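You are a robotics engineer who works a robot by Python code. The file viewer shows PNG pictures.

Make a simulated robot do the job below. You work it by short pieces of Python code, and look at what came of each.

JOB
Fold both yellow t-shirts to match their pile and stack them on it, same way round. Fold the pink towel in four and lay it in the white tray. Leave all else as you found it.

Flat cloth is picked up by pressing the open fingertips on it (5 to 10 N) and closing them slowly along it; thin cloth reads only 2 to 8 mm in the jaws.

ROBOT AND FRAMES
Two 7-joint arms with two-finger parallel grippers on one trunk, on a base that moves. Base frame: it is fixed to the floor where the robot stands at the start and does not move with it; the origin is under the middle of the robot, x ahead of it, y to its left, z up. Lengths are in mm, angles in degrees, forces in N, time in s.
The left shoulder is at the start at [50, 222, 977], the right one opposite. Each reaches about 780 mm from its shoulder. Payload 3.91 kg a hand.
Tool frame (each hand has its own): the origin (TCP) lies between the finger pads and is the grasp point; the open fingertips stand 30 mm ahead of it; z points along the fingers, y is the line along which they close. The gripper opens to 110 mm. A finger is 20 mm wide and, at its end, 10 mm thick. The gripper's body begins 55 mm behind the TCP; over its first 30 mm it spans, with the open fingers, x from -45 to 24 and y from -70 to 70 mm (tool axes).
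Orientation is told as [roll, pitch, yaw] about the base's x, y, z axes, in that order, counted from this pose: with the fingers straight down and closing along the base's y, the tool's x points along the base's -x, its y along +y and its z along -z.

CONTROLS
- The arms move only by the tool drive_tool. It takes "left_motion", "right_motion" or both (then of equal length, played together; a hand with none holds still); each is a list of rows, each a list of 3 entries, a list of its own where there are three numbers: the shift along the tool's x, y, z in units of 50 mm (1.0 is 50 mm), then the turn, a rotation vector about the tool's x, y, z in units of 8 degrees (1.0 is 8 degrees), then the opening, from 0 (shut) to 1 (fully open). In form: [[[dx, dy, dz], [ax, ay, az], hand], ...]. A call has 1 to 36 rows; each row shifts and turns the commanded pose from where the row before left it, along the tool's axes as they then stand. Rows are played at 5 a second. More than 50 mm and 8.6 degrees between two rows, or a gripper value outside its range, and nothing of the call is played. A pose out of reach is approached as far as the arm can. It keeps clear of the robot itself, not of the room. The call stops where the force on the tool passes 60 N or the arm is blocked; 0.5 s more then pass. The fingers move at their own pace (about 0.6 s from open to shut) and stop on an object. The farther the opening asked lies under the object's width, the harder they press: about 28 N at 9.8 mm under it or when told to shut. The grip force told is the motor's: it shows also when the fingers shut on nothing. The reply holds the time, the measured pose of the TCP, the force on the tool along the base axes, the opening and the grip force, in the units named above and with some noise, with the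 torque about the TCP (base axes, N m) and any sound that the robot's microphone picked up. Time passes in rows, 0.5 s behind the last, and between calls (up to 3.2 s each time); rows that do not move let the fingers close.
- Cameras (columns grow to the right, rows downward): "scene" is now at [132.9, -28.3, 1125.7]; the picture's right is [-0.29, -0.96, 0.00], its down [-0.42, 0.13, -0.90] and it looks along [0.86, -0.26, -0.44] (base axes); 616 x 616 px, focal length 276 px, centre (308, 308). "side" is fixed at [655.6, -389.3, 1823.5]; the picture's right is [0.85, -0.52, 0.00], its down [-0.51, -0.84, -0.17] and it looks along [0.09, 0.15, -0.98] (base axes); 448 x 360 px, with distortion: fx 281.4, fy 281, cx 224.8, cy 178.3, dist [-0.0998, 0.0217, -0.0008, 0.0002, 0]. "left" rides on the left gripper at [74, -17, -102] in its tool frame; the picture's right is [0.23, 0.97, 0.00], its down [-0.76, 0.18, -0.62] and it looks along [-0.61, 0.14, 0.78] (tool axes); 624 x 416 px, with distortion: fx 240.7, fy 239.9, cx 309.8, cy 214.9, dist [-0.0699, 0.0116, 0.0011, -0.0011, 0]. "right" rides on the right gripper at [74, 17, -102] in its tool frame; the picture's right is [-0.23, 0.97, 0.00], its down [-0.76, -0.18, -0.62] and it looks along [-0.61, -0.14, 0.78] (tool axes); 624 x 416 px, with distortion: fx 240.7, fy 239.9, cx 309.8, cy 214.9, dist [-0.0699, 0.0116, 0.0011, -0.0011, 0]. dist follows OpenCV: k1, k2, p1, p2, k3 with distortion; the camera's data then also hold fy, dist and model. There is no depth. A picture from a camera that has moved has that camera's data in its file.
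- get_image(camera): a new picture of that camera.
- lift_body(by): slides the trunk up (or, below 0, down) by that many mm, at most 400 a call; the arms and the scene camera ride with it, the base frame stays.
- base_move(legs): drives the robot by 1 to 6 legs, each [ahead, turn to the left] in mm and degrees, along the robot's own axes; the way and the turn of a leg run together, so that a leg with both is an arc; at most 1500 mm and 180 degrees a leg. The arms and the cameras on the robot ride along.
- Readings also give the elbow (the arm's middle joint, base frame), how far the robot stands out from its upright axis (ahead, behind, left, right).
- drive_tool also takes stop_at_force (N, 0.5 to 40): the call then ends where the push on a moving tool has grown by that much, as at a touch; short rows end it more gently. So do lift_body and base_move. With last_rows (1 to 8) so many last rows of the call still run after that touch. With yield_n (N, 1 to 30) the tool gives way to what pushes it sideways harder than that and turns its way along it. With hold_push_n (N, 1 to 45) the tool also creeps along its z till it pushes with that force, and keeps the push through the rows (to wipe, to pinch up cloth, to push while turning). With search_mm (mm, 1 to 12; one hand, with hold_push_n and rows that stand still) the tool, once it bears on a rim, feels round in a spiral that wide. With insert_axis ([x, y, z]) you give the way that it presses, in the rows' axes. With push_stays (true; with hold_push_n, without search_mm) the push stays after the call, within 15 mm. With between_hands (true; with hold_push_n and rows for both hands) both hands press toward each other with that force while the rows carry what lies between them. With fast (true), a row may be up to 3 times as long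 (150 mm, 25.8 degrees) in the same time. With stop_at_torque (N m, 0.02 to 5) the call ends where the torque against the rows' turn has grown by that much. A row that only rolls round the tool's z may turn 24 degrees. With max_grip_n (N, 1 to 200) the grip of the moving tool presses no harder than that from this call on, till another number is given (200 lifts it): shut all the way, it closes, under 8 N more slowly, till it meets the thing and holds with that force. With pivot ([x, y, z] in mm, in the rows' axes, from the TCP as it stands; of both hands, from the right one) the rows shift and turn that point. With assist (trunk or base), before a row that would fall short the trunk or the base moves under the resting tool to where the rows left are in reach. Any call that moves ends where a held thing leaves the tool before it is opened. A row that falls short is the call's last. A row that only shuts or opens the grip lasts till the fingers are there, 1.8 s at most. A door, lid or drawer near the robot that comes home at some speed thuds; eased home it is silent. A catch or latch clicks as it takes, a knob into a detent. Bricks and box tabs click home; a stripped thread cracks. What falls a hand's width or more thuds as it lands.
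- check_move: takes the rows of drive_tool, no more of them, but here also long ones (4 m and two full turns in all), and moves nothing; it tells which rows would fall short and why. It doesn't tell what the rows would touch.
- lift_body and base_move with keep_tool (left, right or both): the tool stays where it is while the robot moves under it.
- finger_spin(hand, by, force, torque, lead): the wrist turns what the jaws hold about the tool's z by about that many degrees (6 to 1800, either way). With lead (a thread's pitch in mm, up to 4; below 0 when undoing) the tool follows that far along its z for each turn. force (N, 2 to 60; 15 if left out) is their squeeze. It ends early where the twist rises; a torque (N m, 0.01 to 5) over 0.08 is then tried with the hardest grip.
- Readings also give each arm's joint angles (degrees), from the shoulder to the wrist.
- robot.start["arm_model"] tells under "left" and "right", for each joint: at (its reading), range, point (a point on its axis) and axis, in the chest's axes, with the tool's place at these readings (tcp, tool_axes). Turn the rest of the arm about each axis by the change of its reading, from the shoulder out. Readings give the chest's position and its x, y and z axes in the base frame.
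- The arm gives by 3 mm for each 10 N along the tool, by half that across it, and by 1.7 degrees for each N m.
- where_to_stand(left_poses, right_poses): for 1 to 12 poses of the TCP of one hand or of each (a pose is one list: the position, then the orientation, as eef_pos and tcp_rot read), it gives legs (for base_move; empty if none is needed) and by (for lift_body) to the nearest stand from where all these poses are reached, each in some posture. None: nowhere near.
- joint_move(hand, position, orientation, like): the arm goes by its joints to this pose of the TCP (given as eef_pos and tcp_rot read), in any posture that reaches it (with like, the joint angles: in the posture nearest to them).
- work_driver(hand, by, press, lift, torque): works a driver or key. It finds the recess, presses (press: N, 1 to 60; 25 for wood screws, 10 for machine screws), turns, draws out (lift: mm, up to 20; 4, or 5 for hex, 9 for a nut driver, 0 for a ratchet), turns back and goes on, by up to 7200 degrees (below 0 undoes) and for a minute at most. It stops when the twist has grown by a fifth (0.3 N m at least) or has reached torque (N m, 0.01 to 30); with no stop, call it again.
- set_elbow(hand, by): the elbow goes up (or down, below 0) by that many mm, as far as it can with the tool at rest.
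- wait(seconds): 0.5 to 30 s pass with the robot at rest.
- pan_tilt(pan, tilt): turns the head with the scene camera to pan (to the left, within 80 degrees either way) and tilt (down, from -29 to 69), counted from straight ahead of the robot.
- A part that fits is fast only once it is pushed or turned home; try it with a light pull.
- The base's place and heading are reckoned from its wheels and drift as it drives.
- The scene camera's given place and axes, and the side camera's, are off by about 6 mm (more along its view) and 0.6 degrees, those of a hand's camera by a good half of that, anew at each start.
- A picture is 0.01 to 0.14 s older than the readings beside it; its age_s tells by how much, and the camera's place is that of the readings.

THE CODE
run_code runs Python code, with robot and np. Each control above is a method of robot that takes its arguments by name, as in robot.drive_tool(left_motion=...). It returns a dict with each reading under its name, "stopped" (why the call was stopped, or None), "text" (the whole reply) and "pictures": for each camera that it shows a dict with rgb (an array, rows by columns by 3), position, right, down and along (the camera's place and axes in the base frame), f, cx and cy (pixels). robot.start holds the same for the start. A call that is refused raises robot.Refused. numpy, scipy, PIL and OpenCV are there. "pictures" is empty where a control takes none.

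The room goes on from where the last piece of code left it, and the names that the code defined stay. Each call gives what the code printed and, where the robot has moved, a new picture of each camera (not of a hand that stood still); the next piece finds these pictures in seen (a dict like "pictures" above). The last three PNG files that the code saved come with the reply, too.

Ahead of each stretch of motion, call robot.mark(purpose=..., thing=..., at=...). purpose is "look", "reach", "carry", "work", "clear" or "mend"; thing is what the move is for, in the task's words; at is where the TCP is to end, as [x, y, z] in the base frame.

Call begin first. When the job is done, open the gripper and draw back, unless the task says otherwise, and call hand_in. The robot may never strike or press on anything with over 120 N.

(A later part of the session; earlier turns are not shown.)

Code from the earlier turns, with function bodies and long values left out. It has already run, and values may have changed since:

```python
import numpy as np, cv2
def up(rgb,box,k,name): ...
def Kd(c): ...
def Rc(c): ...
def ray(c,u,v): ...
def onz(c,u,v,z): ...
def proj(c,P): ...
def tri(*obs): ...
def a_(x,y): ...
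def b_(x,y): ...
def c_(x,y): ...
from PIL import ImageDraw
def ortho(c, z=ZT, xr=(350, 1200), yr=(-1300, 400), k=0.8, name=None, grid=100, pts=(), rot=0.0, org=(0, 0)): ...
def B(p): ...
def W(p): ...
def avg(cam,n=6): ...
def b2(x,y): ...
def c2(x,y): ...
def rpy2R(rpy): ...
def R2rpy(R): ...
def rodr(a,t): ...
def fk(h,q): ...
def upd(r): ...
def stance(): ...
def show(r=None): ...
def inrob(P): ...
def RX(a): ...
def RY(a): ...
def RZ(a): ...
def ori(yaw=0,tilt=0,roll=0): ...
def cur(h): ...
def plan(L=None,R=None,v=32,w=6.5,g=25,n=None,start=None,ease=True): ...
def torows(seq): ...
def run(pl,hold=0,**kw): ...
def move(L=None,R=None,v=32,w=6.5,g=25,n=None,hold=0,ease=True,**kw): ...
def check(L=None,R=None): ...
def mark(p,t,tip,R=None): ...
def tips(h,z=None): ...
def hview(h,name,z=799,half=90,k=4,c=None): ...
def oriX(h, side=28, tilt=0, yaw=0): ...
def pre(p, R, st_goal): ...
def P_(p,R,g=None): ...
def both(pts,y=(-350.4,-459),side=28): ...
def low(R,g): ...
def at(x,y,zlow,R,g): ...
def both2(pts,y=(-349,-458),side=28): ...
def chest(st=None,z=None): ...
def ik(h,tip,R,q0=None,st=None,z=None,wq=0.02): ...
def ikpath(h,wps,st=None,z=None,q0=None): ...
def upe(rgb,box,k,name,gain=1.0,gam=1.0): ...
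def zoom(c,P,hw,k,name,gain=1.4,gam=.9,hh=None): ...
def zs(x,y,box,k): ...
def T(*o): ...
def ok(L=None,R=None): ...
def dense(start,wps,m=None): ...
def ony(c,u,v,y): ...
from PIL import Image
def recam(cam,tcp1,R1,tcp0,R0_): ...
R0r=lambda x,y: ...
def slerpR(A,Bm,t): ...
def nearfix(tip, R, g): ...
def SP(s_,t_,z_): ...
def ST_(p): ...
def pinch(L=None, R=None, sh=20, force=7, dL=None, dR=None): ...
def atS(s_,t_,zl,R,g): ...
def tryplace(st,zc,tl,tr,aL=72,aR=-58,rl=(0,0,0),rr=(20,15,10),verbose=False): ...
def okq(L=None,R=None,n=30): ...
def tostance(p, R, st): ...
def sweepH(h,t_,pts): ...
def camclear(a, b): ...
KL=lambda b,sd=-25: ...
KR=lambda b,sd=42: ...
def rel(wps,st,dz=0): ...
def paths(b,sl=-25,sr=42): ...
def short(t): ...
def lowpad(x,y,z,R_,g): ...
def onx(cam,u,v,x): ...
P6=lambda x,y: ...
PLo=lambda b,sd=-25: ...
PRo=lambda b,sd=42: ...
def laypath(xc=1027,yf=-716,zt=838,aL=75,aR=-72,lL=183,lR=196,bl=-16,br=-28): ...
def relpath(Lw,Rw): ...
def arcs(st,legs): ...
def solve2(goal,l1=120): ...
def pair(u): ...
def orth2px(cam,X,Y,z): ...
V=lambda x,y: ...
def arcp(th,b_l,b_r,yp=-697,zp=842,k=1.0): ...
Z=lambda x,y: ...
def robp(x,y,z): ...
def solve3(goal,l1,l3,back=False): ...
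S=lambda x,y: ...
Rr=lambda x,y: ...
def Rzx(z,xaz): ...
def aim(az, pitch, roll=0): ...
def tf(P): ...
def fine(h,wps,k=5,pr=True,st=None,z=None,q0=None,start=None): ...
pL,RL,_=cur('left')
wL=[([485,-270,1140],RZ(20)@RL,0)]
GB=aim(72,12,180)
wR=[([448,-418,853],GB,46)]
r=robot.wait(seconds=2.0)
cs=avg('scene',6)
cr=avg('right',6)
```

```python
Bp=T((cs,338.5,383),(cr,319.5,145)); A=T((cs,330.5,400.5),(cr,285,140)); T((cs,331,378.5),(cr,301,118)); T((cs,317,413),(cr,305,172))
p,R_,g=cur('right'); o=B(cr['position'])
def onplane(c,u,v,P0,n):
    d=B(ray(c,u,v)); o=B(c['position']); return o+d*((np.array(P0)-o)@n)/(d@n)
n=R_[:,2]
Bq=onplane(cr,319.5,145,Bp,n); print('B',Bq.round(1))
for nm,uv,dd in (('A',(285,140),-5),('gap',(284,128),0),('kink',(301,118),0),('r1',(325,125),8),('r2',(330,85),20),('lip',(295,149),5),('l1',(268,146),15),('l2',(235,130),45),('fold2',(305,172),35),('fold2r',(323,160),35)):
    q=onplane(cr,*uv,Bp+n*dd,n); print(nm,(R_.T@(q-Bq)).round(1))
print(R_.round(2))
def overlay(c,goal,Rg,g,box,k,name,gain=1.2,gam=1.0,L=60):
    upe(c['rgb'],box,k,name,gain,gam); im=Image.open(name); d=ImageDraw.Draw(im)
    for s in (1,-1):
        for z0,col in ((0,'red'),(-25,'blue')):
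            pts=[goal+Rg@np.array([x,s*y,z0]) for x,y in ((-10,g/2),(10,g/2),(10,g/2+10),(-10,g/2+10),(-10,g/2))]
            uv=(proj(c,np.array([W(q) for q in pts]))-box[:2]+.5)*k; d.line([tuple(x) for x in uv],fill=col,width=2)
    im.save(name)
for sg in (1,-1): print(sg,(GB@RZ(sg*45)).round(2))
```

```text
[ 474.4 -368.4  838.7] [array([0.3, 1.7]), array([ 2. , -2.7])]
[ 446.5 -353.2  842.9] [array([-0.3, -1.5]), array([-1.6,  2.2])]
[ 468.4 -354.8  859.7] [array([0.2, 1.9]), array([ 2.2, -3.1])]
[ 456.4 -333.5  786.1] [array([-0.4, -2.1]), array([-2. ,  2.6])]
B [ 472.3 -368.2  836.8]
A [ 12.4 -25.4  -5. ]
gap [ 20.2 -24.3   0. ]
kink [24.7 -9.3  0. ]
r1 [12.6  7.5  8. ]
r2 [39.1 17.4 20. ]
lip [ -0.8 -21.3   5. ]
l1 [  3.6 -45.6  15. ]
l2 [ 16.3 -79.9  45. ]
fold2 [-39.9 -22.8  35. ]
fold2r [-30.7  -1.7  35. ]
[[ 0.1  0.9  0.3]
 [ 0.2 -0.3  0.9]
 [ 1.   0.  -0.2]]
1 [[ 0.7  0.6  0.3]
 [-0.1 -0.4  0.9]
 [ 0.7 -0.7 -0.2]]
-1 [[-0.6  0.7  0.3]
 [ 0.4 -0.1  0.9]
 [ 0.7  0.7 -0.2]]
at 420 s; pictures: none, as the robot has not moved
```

```python
GC=R_@RZ(-35)
goal=Bq+GC@np.array([7,1,24.])
wR=[(goal-GC[:,2]*42,GC,64),(goal-GC[:,2]*20,GC,64),(goal,GC,64)]
print(goal.round(),ok(R=wR))
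mark('reach','yellow t-shirt other hem corner',goal,GC)
r=move(R=wR,v=12,w=5,g=12)
cs=avg('scene',4); cr=avg('right',4)
upe(cs['rgb'],(280,330,400,470),8,'s.png',1.7,.85)
upe(cr['rgb'],(190,50,430,280),5,'r.png',1.2,1.0)
```

```text
check: every row is in reach
[ 477. -344.  838.] True
t 422.6 stop None stance [  98.3 -326.6    1.2] chest z 1108.0
  left p [ 477.4 -265.1 1168.6] rpyB [  9.5  16.1 179.9] F [ 0.7  0.8 -1.4] gap 1.9 gf 27.3 elb [ 274.5   12.2 1350. ] q [ 153.   26. -117.  103.  -45.   70.   61.]
  right p [ 467.3 -371.2  845.2] rpyB [ 69.7  53.2 -34.4] F [-5.2 -4.9 -2.6] gap 63.6 gf 0.0 elb [ 271.1 -784.3  975. ] q [  40.   58.  -79.  116.  -16.   10. -150.]
  tip right [ 476.3 -343.3  839. ] err [-0.6  0.3  0.8] ang 0.4 rows 12
["right joints allow a turn about the tool's z of: [360.0, -70.0]", 'stops so far: 1']
at 423 s; pictures: scene, right, side, s.png, r.png
```

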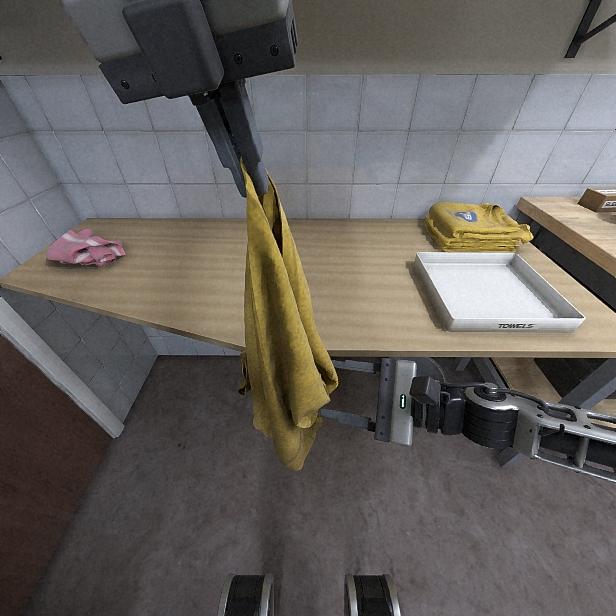

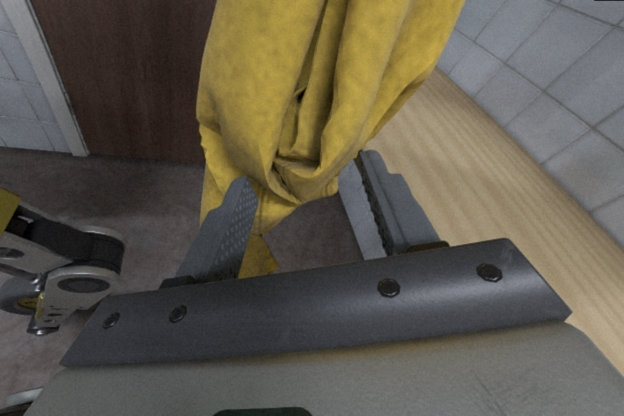

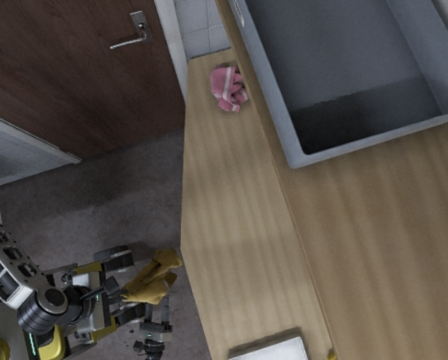

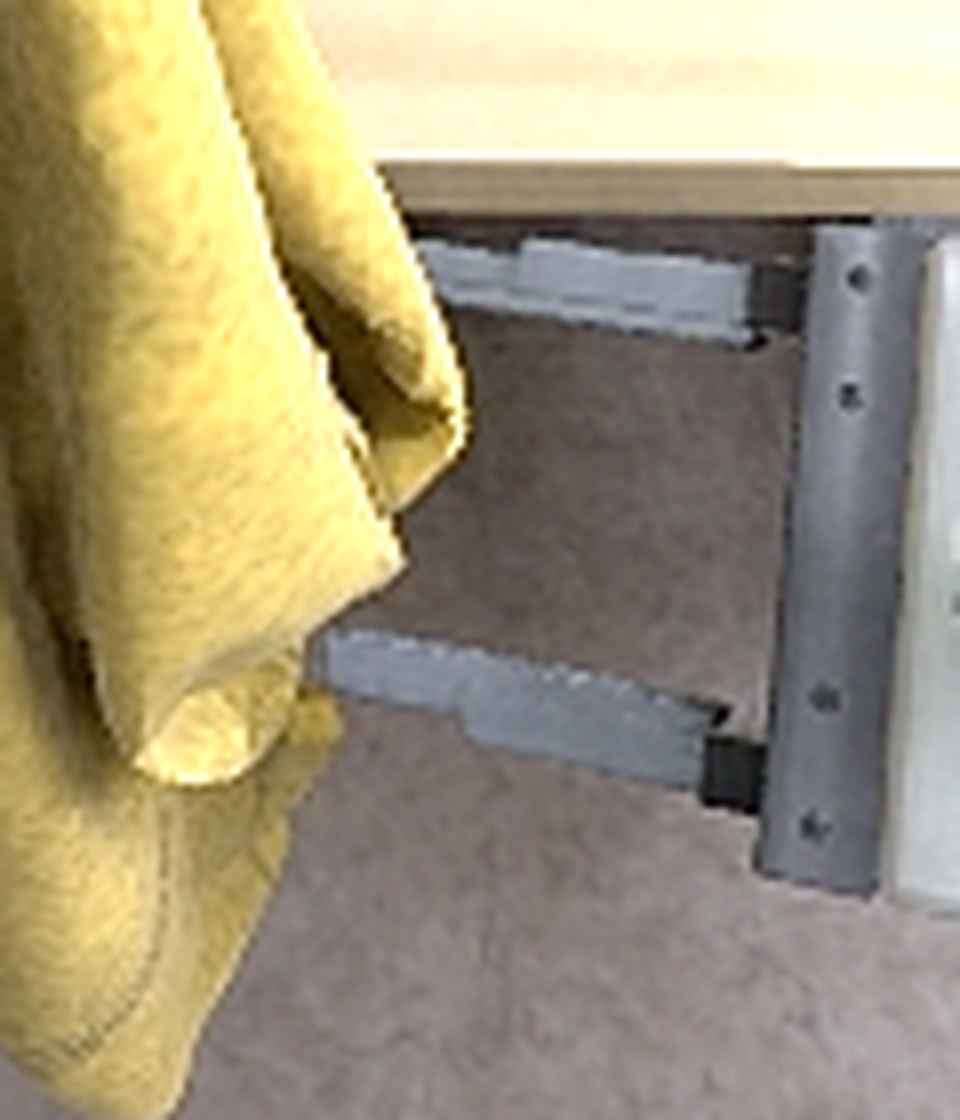

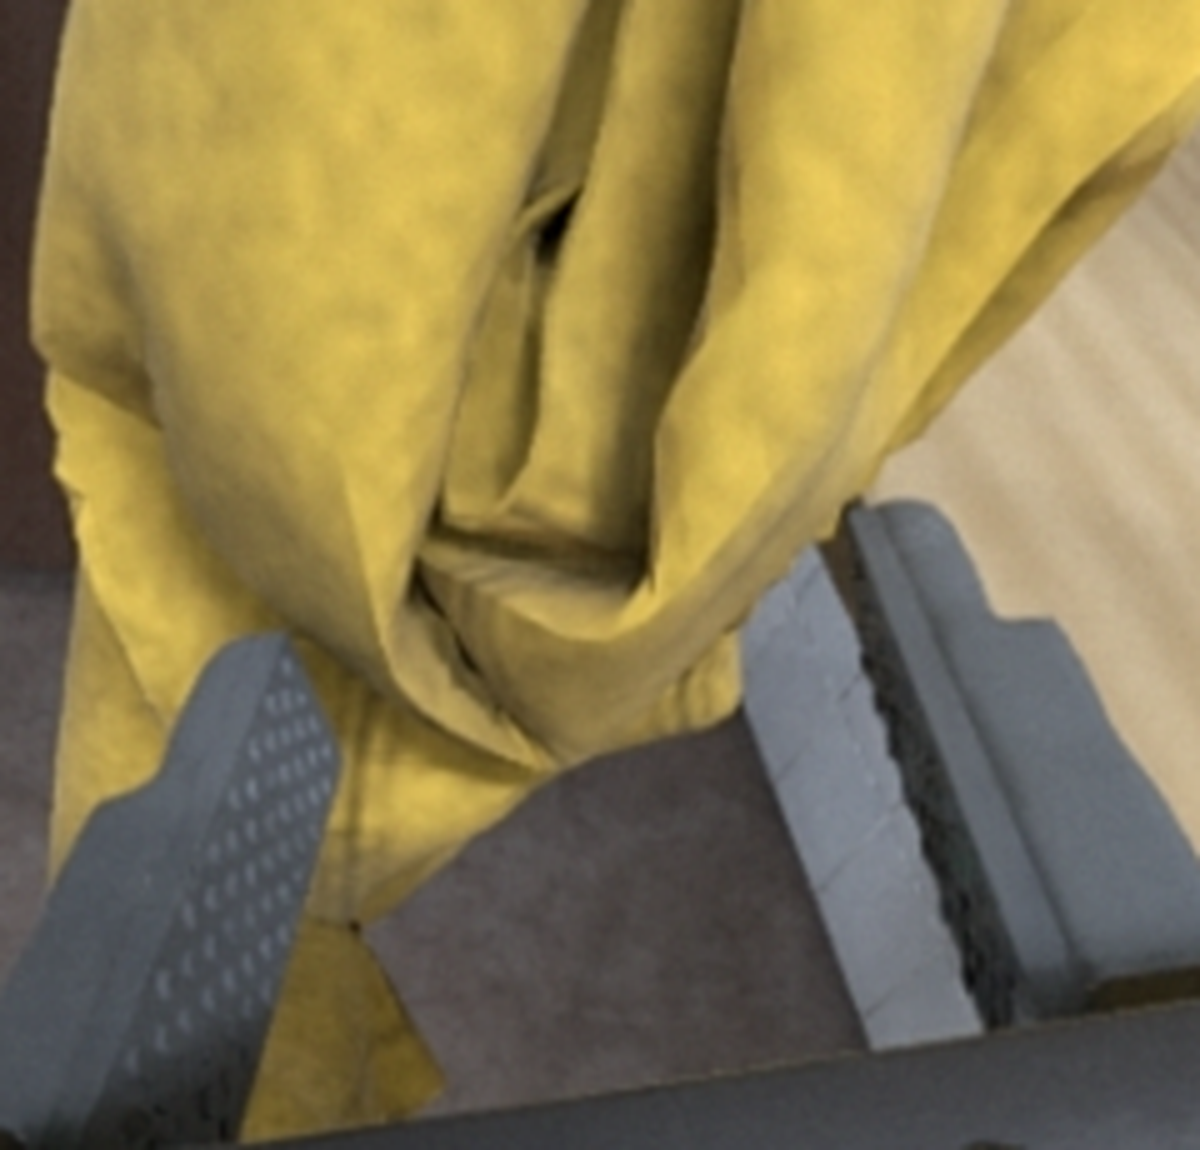

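```python
cr=avg('right',14)
a=cr['rgb'][90:230,235:365].astype(float); gch=a[...,0]*.5+a[...,1]*.5
big=cv2.resize(gch,None,fx=9,fy=9,interpolation=cv2.INTER_CUBIC)
hp=big-cv2.GaussianBlur(big,(0,0),40)
Image.fromarray(np.clip(128+hp*5+(big-140)*.35,0,255).astype(np.uint8)).save('r.png')
upe(cr['rgb'],(235,90,365,230),9,'r2.png',1.2,1.0)
cl=avg('left',6); upe(cl['rgb'],(260,90,400,230),8,'l.png',1.5,1.0)
```

```text
at 423 s; pictures: r.png, r2.png, l.png
```

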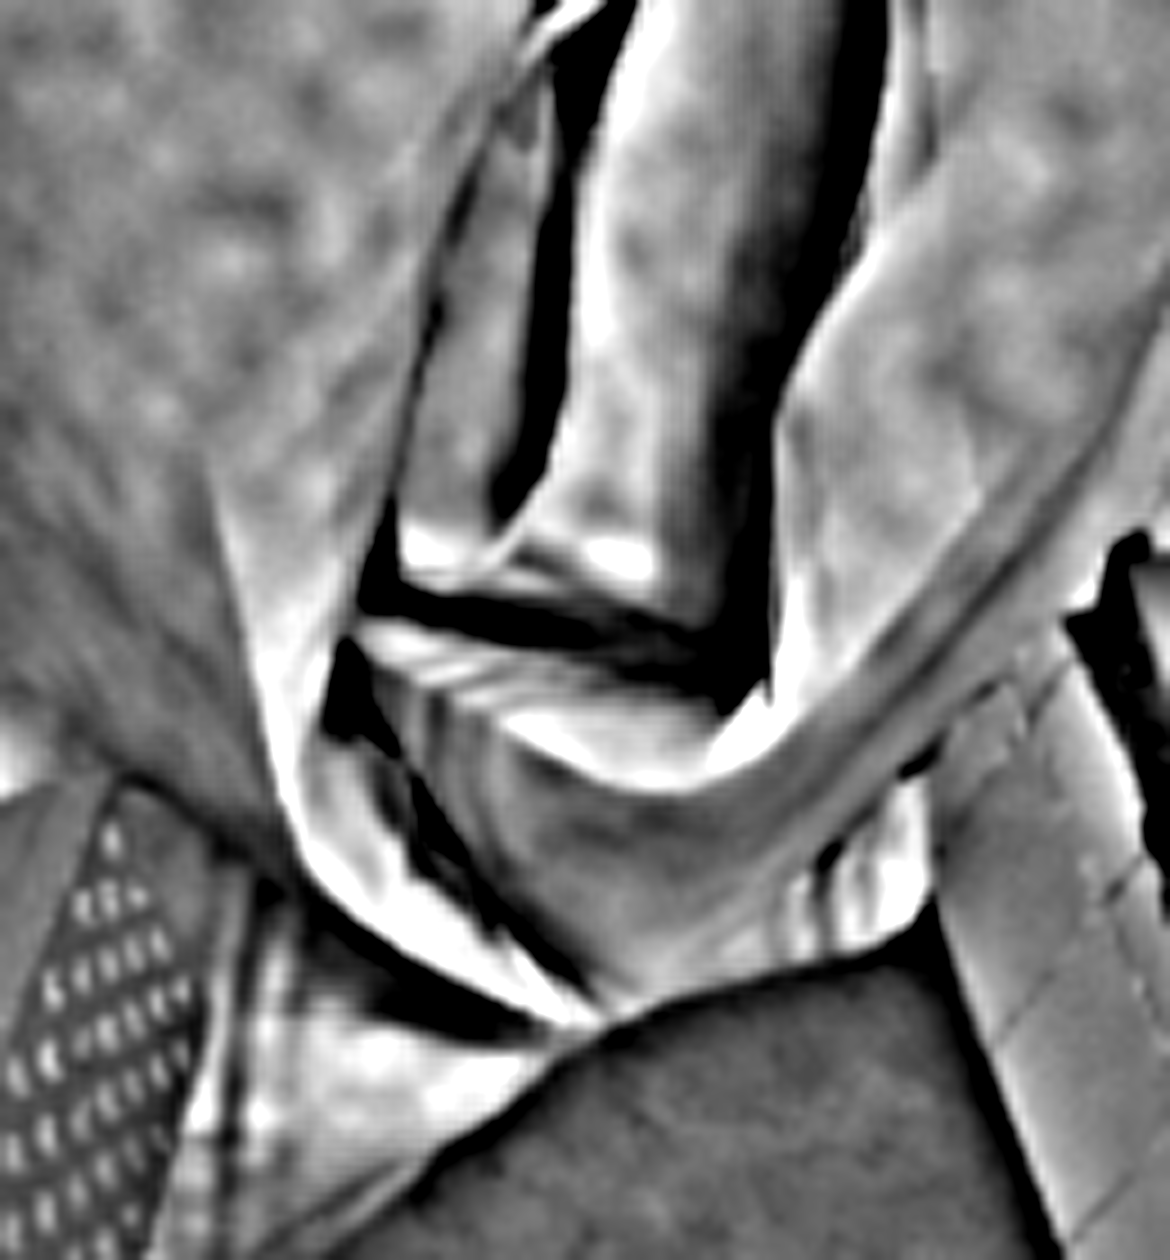

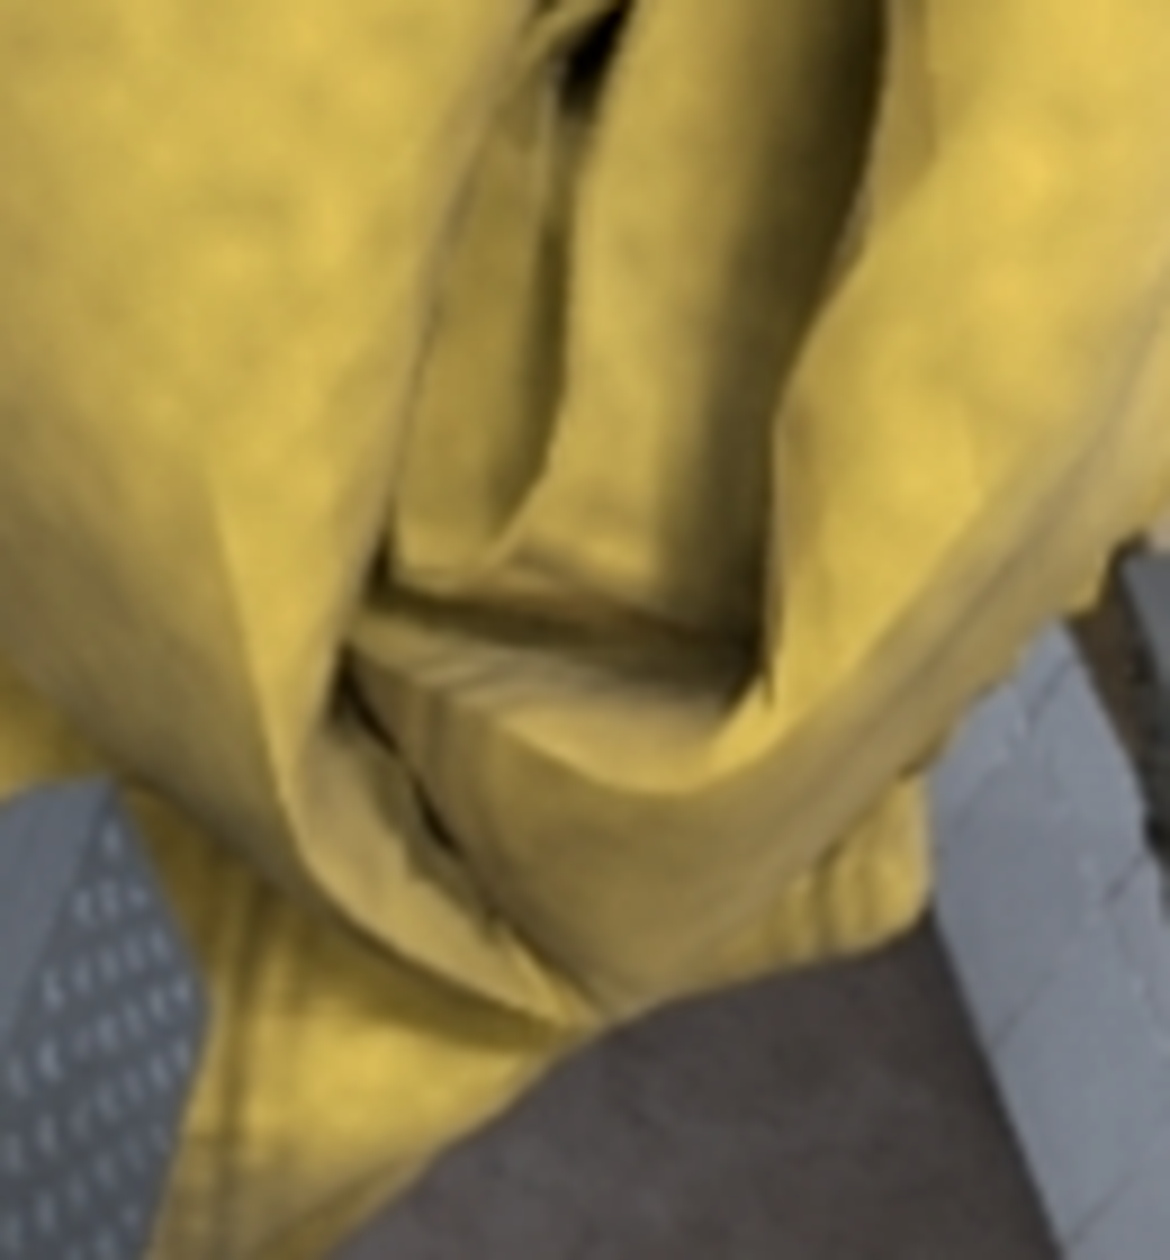

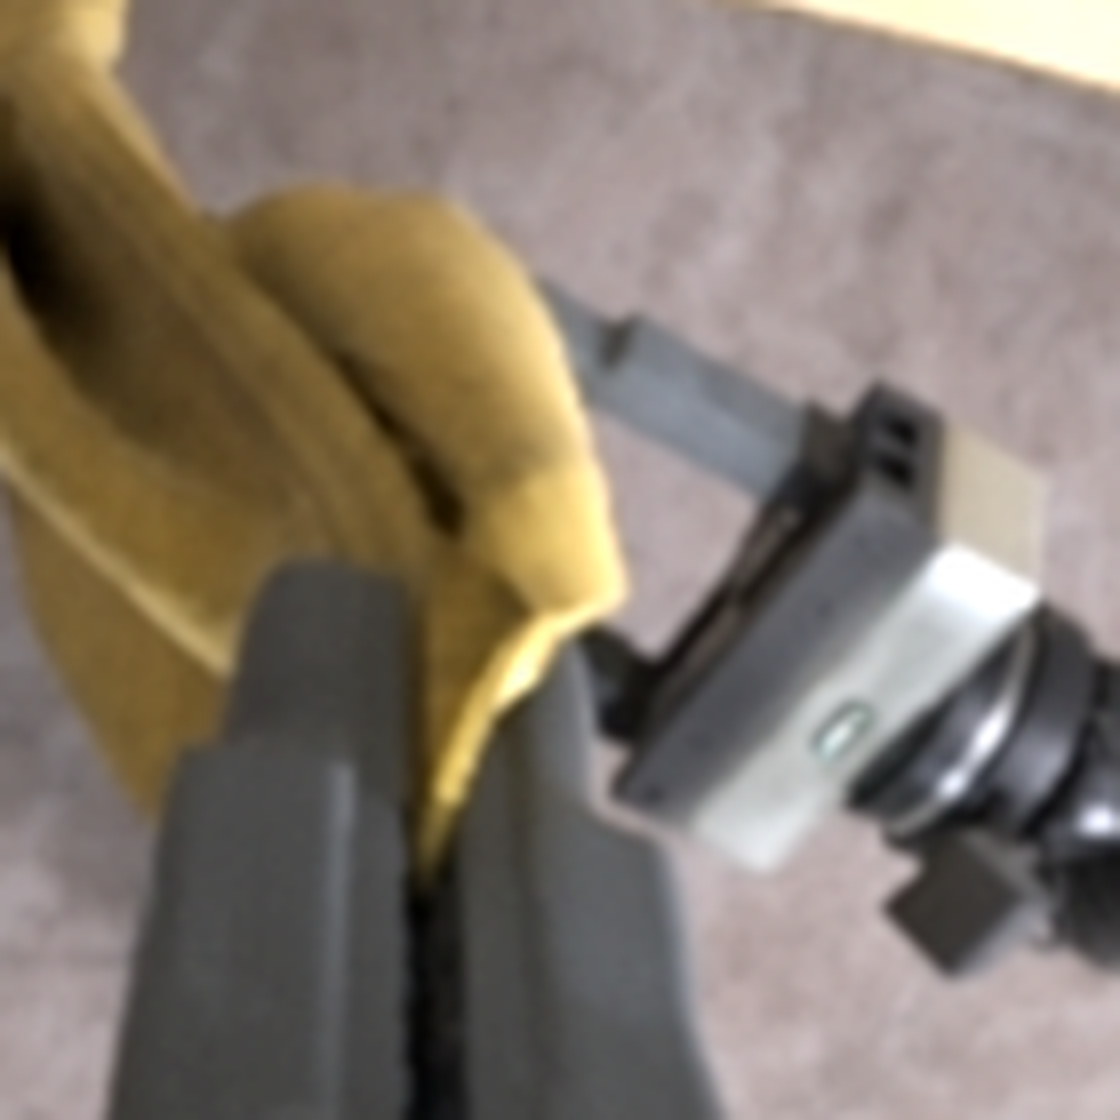

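```python
goal2=goal+GC@np.array([3,0,2.])
r=move(R=[(goal2,GC,0)],n=7,hold=2,max_grip_n=200)
cs=avg('scene',4); cr=avg('right',6)
upe(cs['rgb'],(280,330,400,470),8,'s.png',1.7,.85)
upe(cr['rgb'],(190,50,430,280),5,'r.png',1.2,1.0)
```

```text
t 429.9 stop None stance [  98.3 -326.6    1.2] chest z 1108.0
  left p [ 477.4 -265.2 1168.7] rpyB [  9.5  16.1 179.9] F [ 0.7  0.7 -1.3] gap 1.9 gf 27.4 elb [ 274.5   12.2 1350. ] q [ 153.   26. -117.  103.  -45.   70.   61.]
  right p [ 467.3 -368.6  845.5] rpyB [ 70.6  53.1 -33.7] F [-5.  -4.6 -3. ] gap 5.5 gf 5.6 elb [ 270.9 -783.4  972. ] q [  39.   57.  -78.  116.  -16.   10. -150.]
  tip right [ 476.4 -340.6  839.5] err [ 0.4  0.1 -0.6] ang 0.2 rows 9
['left_mean force: [0.92, 0.45, -1.34]', 'right_mean force: [-5.86, -3.2, -2.92]', "right joints allow a turn about the tool's z of: [360.0, -70.0]", 'stops so far: 1']
at 430 s; pictures: scene, right, side, s.png, r.png
```

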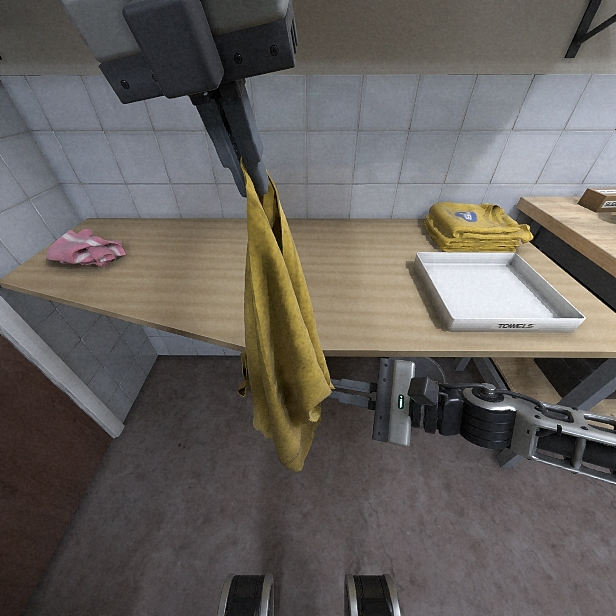

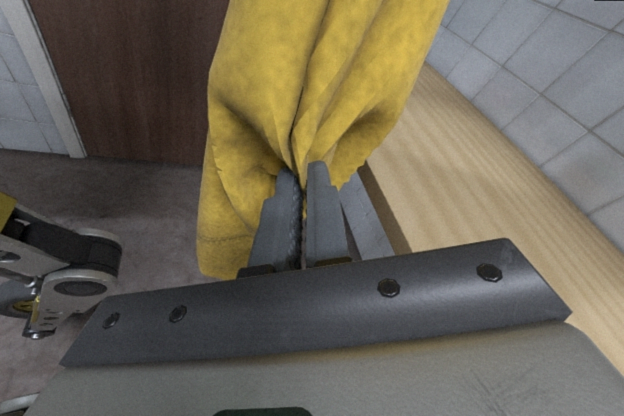

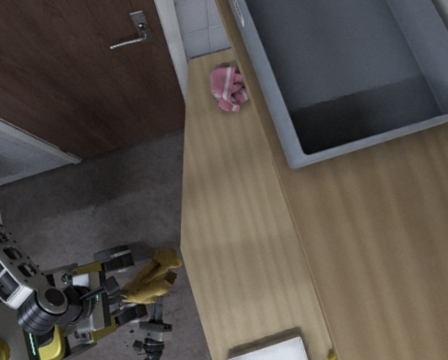

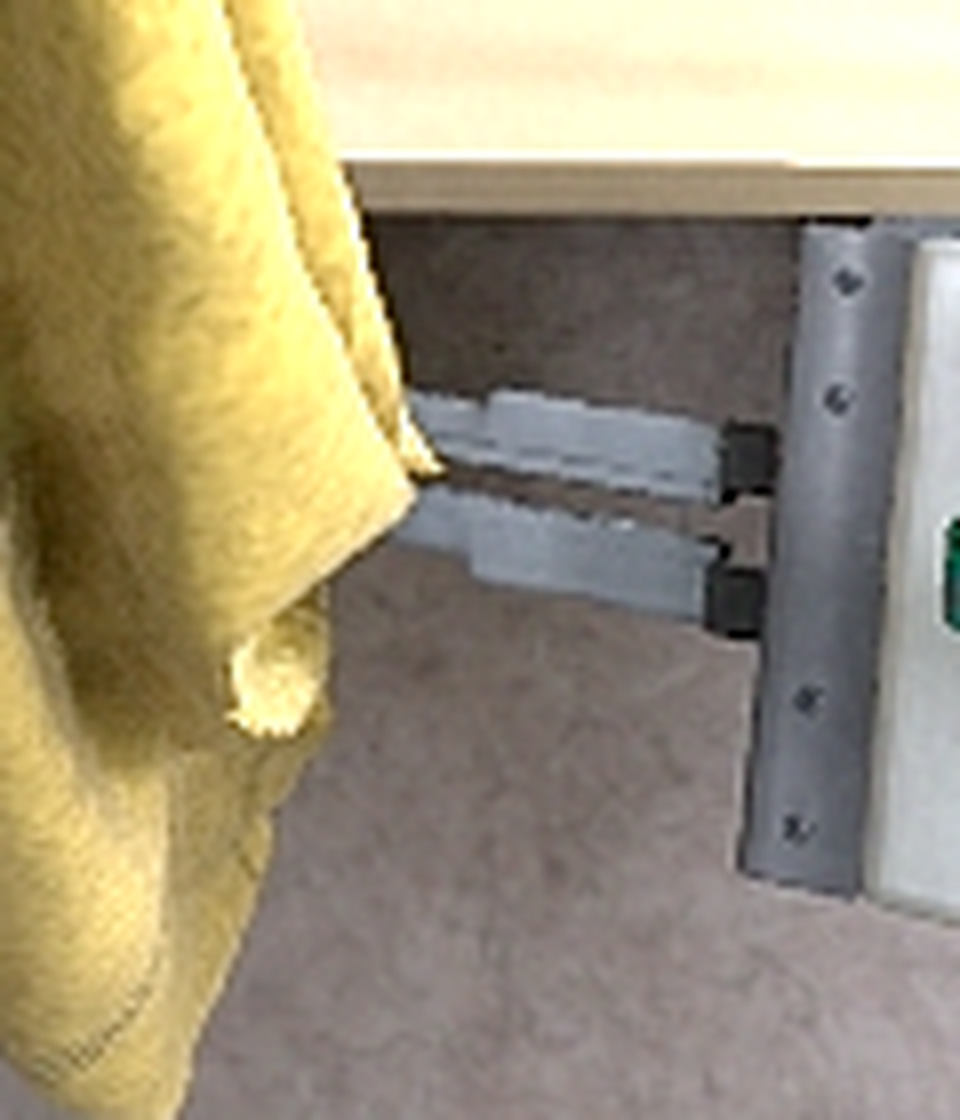

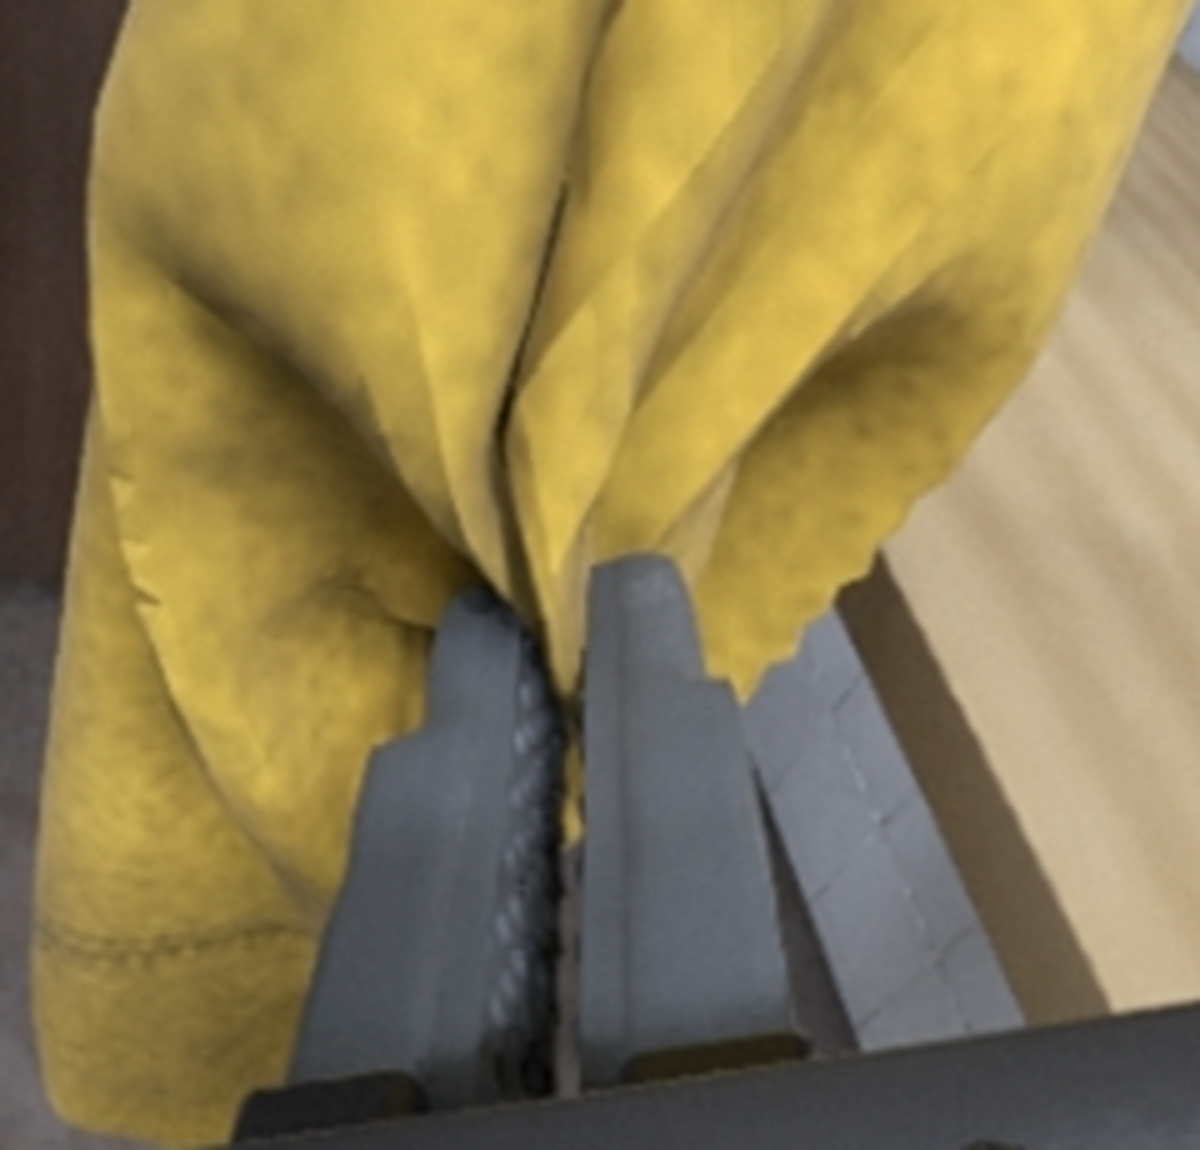

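```python
YC=-335
HL=oriX('left',22,8); HR=oriX('right',22,8)
pL,RL,_=cur('left')
wL=[([485,-255,1140],slerpR(RL,HL,.3),0),([487,-215,1138],slerpR(RL,HL,.7),0),([488,YC+157,1135],HL,0)]
wR=[([478,-390,875],aim(82,28,165),0),([484,-470,990],aim(84,50,178),0),([488,YC-157,1135],HR,0)]
print(aim(72,12,145).round(2),GC.round(2))
for a,b in zip(wL,wR): print(camclear(a,b),round(np.linalg.norm(np.array(a[0])-b[0])))
fine('left',wL); fine('right',wR); print(okq(L=wL,R=wR))
```

```text
[[ 0.6  0.7  0.3]
 [-0.  -0.4  0.9]
 [ 0.8 -0.6 -0.2]] [[-0.5  0.8  0.3]
 [ 0.3 -0.1  0.9]
 [ 0.8  0.6 -0.2]]
203.6 297
238.5 295
224.5 314
[ 485 -255 1140] q [ 148.   34. -112.  107.  -49.   71.   36.] err 0.0 0.0 elb [ 282.   49. 1324.] wr [ 426. -200. 1345.]
[ 487 -215 1138] q [ 141.   45. -106.  107.  -51.   76.   -5.] err 0.0 0.0 elb [ 286.   95. 1280.] wr [ 442. -140. 1340.]
[ 488 -178 1135] q [ 136.   51. -102.  104.  -50.   83.  -37.] err 0.0 0.0 elb [ 285.  117. 1251.] wr [ 460.  -96. 1337.]
[ 478 -390  875] q [ 104.   58. -135.  120.   -1.   17.  -95.] err 0.0 0.0 elb [ 325. -790. 1136.] wr [ 451. -582.  978.]
[ 484 -470  990] q [ 146.   60. -146.  120.  -37.   46.  -53.] err 0.0 0.0 elb [ 261. -798. 1229.] wr [ 469. -611. 1159.]
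[ 488 -492 1135] q [ 162.   47. -137.  106.  -34.   73.  -51.] err 0.0 0.0 elb [ 236. -754. 1307.] wr [ 460. -574. 1337.]
every row is in reach
at 430 s; pictures: scene, side
```

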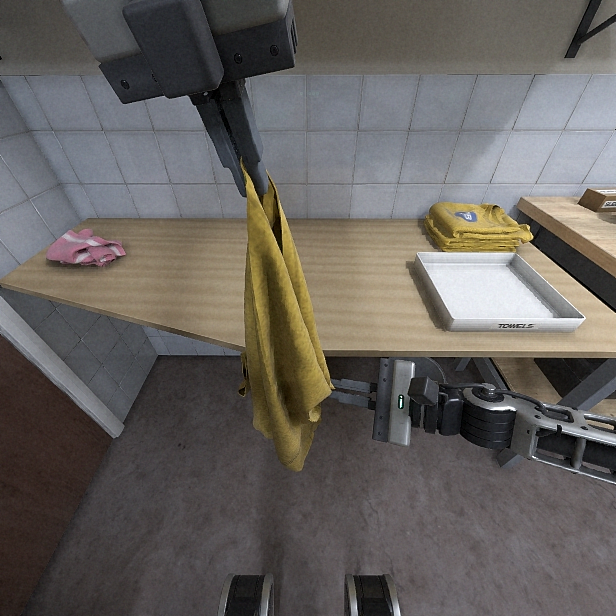

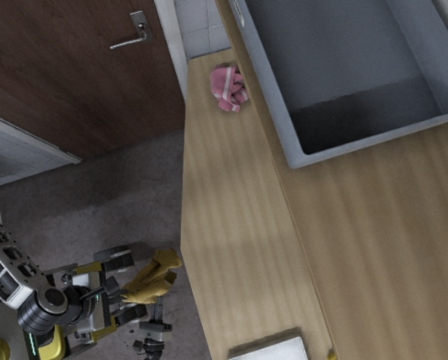

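```python
wL=[([485,-255,1140],slerpR(RL,HL,.3),0),([487,-215,1138],slerpR(RL,HL,.7),0),([488,YC+153,1135],HL,0)]
wR=[([478,-390,875],aim(84,30,198),0),([484,-470,990],aim(84,52,186),0),([488,YC-153,1135],HR,0)]
fine('right',wR)
mark('work','yellow t-shirt',wR[-1][0],HR)
r=move(L=wL,R=wR,v=24,w=5.5)
r=robot.wait(seconds=1.5); upd(r)
cs=avg('scene',4); cr=avg('right',4); cl=avg('left',4)
upe(cs['rgb'],(60,60,560,560),2,'s.png',1.6,.85)
upe(np.hstack([cl['rgb'][0:260,160:480],cr['rgb'][0:260,150:470]]),(0,0,640,260),2,'h.png',1.3,.9)
```

```text
[ 478 -390  875] q [ 100.   60. -128.  119.  -21.   19. -108.] err 0.0 0.0 elb [ 322. -793. 1124.] wr [ 458. -580.  985.]
[ 484 -470  990] q [ 146.   59. -146.  120.  -38.   47.  -60.] err 0.0 0.0 elb [ 264. -794. 1236.] wr [ 470. -605. 1163.]
[ 488 -488 1135] q [ 163.   46. -139.  106.  -33.   72.  -52.] err 0.0 0.0 elb [ 234. -749. 1312.] wr [ 460. -570. 1337.]
t 434.9 stop None stance [  98.3 -326.6    1.2] chest z 1108.1
  left p [ 483.2 -169.3 1162.2] rpyB [-8.5 21.9 87. ] F [ 0.6 -0.6  0.9] gap 1.9 gf 26.5 elb [ 287.8  117.7 1248. ] q [ 134.   50. -101.  104.  -50.   83.  -36.]
  right p [ 484.  -499.2 1163. ] rpyB [  8.7  21.9 -86.6] F [ 0.3 -1.4 -3.1] gap 5.3 gf 5.3 elb [ 267.4 -773.9 1262. ] q [ 146.   54. -115.  106.  -46.   81.  -42.]
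  tip left [ 487.  -180.6 1134.7] err [-1.   1.4 -0.3] ang 0.2 rows 19
  tip right [ 487.9 -487.9 1135.5] err [-0.1  0.1  0.5] ang 0.2 rows 19
["left joints allow a turn about the tool's z of: [140.0, -230.0]", "right joints allow a turn about the tool's z of: [230.0, -140.0]", 'stops so far: 1']
at 437 s; pictures: scene, right, left, side, s.png, h.png
```

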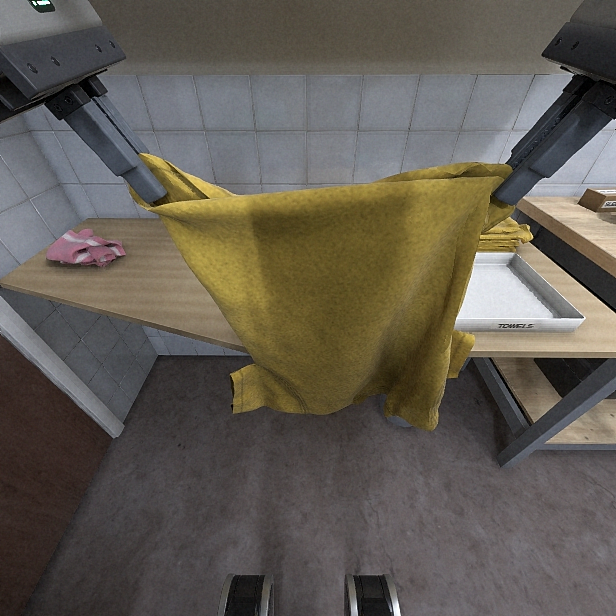

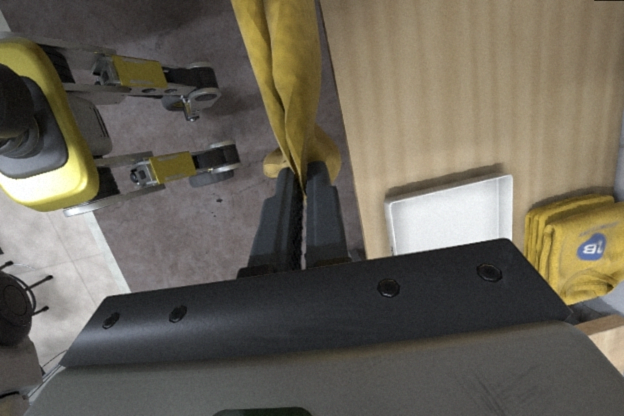

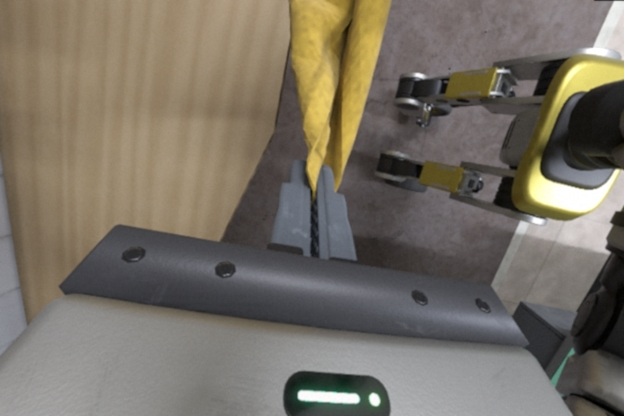

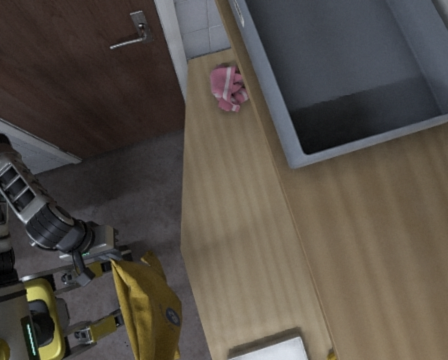

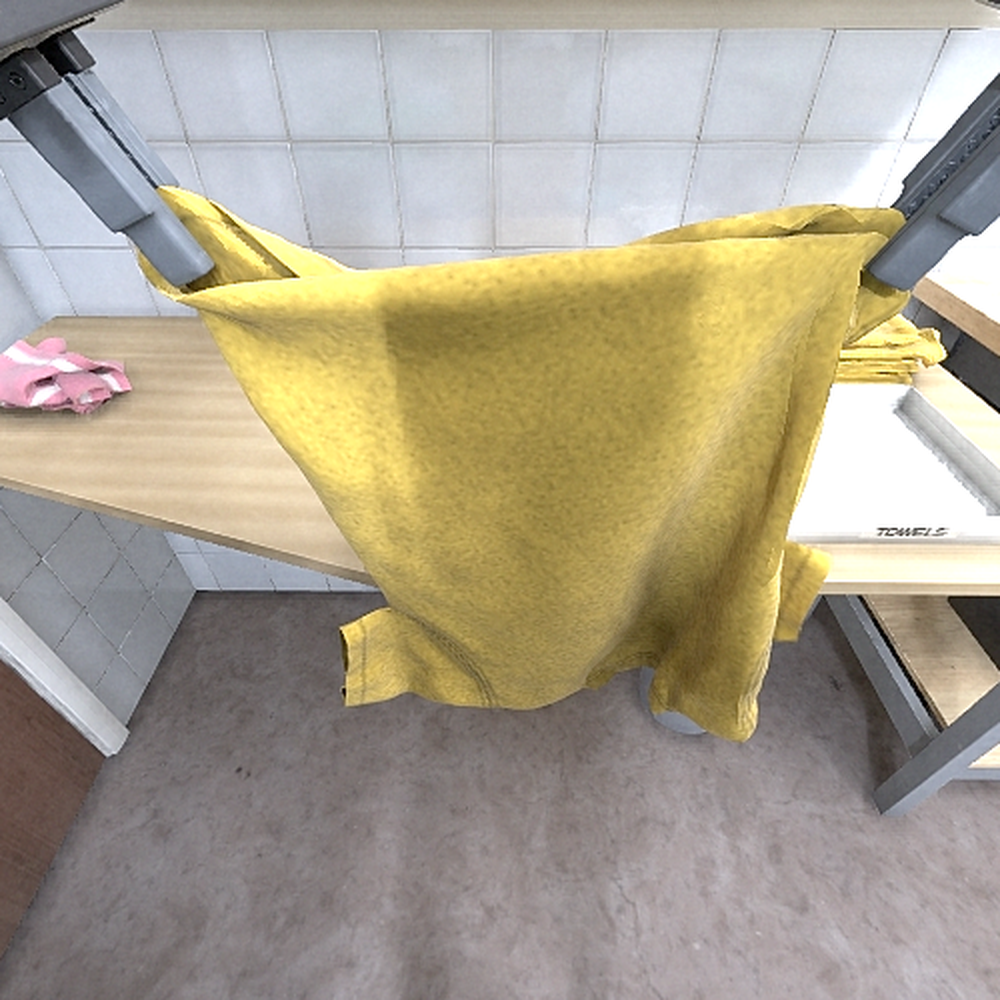

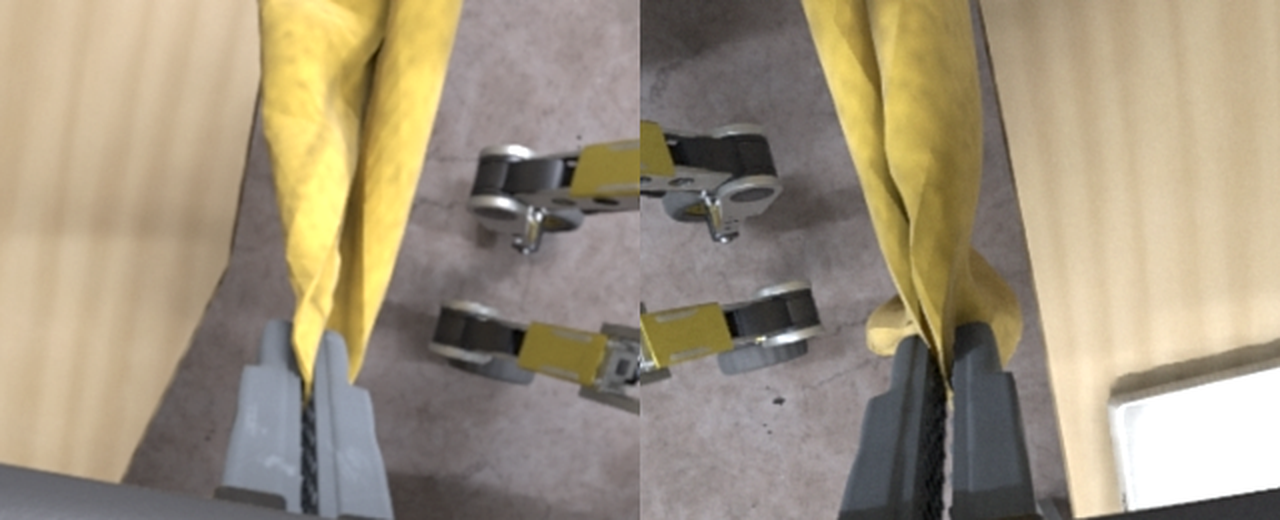

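```python
mark('work','yellow t-shirt',[488,YC-163,1135],HR)
r=move(L=[([488,YC+163,1135],HL,0)],R=[([488,YC-163,1135],HR,0)],n=3,hold=3)
cs=avg('scene',6); cr=avg('right',4); cl=avg('left',4); cd=avg('side',4)
upe(cs['rgb'],(330,120,560,450),4,'s.png',1.7,.85)
upe(cd['rgb'],(80,230,220,360),7,'d.png',1.6,.9)
upe(np.hstack([cl['rgb'][0:260,160:480],cr['rgb'][0:260,150:470]]),(0,0,640,260),2,'h.png',1.3,.9)
```

```text
t 438.2 stop None stance [  98.3 -326.6    1.2] chest z 1108.1
  left p [ 484.4 -161.1 1163.1] rpyB [-8.5 22.  87. ] F [ 0.8 -0.5 -0.3] gap 1.9 gf 27.4 elb [ 285.9  121.4 1245. ] q [ 134.   51. -100.  104.  -50.   84.  -37.]
  right p [ 484.2 -509.2 1162. ] rpyB [  8.7  21.5 -86.7] F [ 0.3 -0.3 -1.3] gap 5.3 gf 4.9 elb [ 264.3 -777.8 1258. ] q [ 146.   55. -116.  106.  -46.   82.  -42.]
  tip left [ 488.3 -172.5 1135.6] err [ 0.3 -0.5  0.6] ang 0.3 rows 6
  tip right [ 488.1 -498.1 1134.4] err [ 0.1 -0.1 -0.6] ang 0.3 rows 6
['left_mean force: [0.49, -0.69, -0.25]', 'right_mean force: [0.44, -0.55, -1.15]', "left joints allow a turn about the tool's z of: [140.0, -230.0]", "right joints allow a turn about the tool's z of: [230.0, -140.0]", 'stops so far: 1']
at 439 s; pictures: scene, right, left, side, s.png, d.png, h.png
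```

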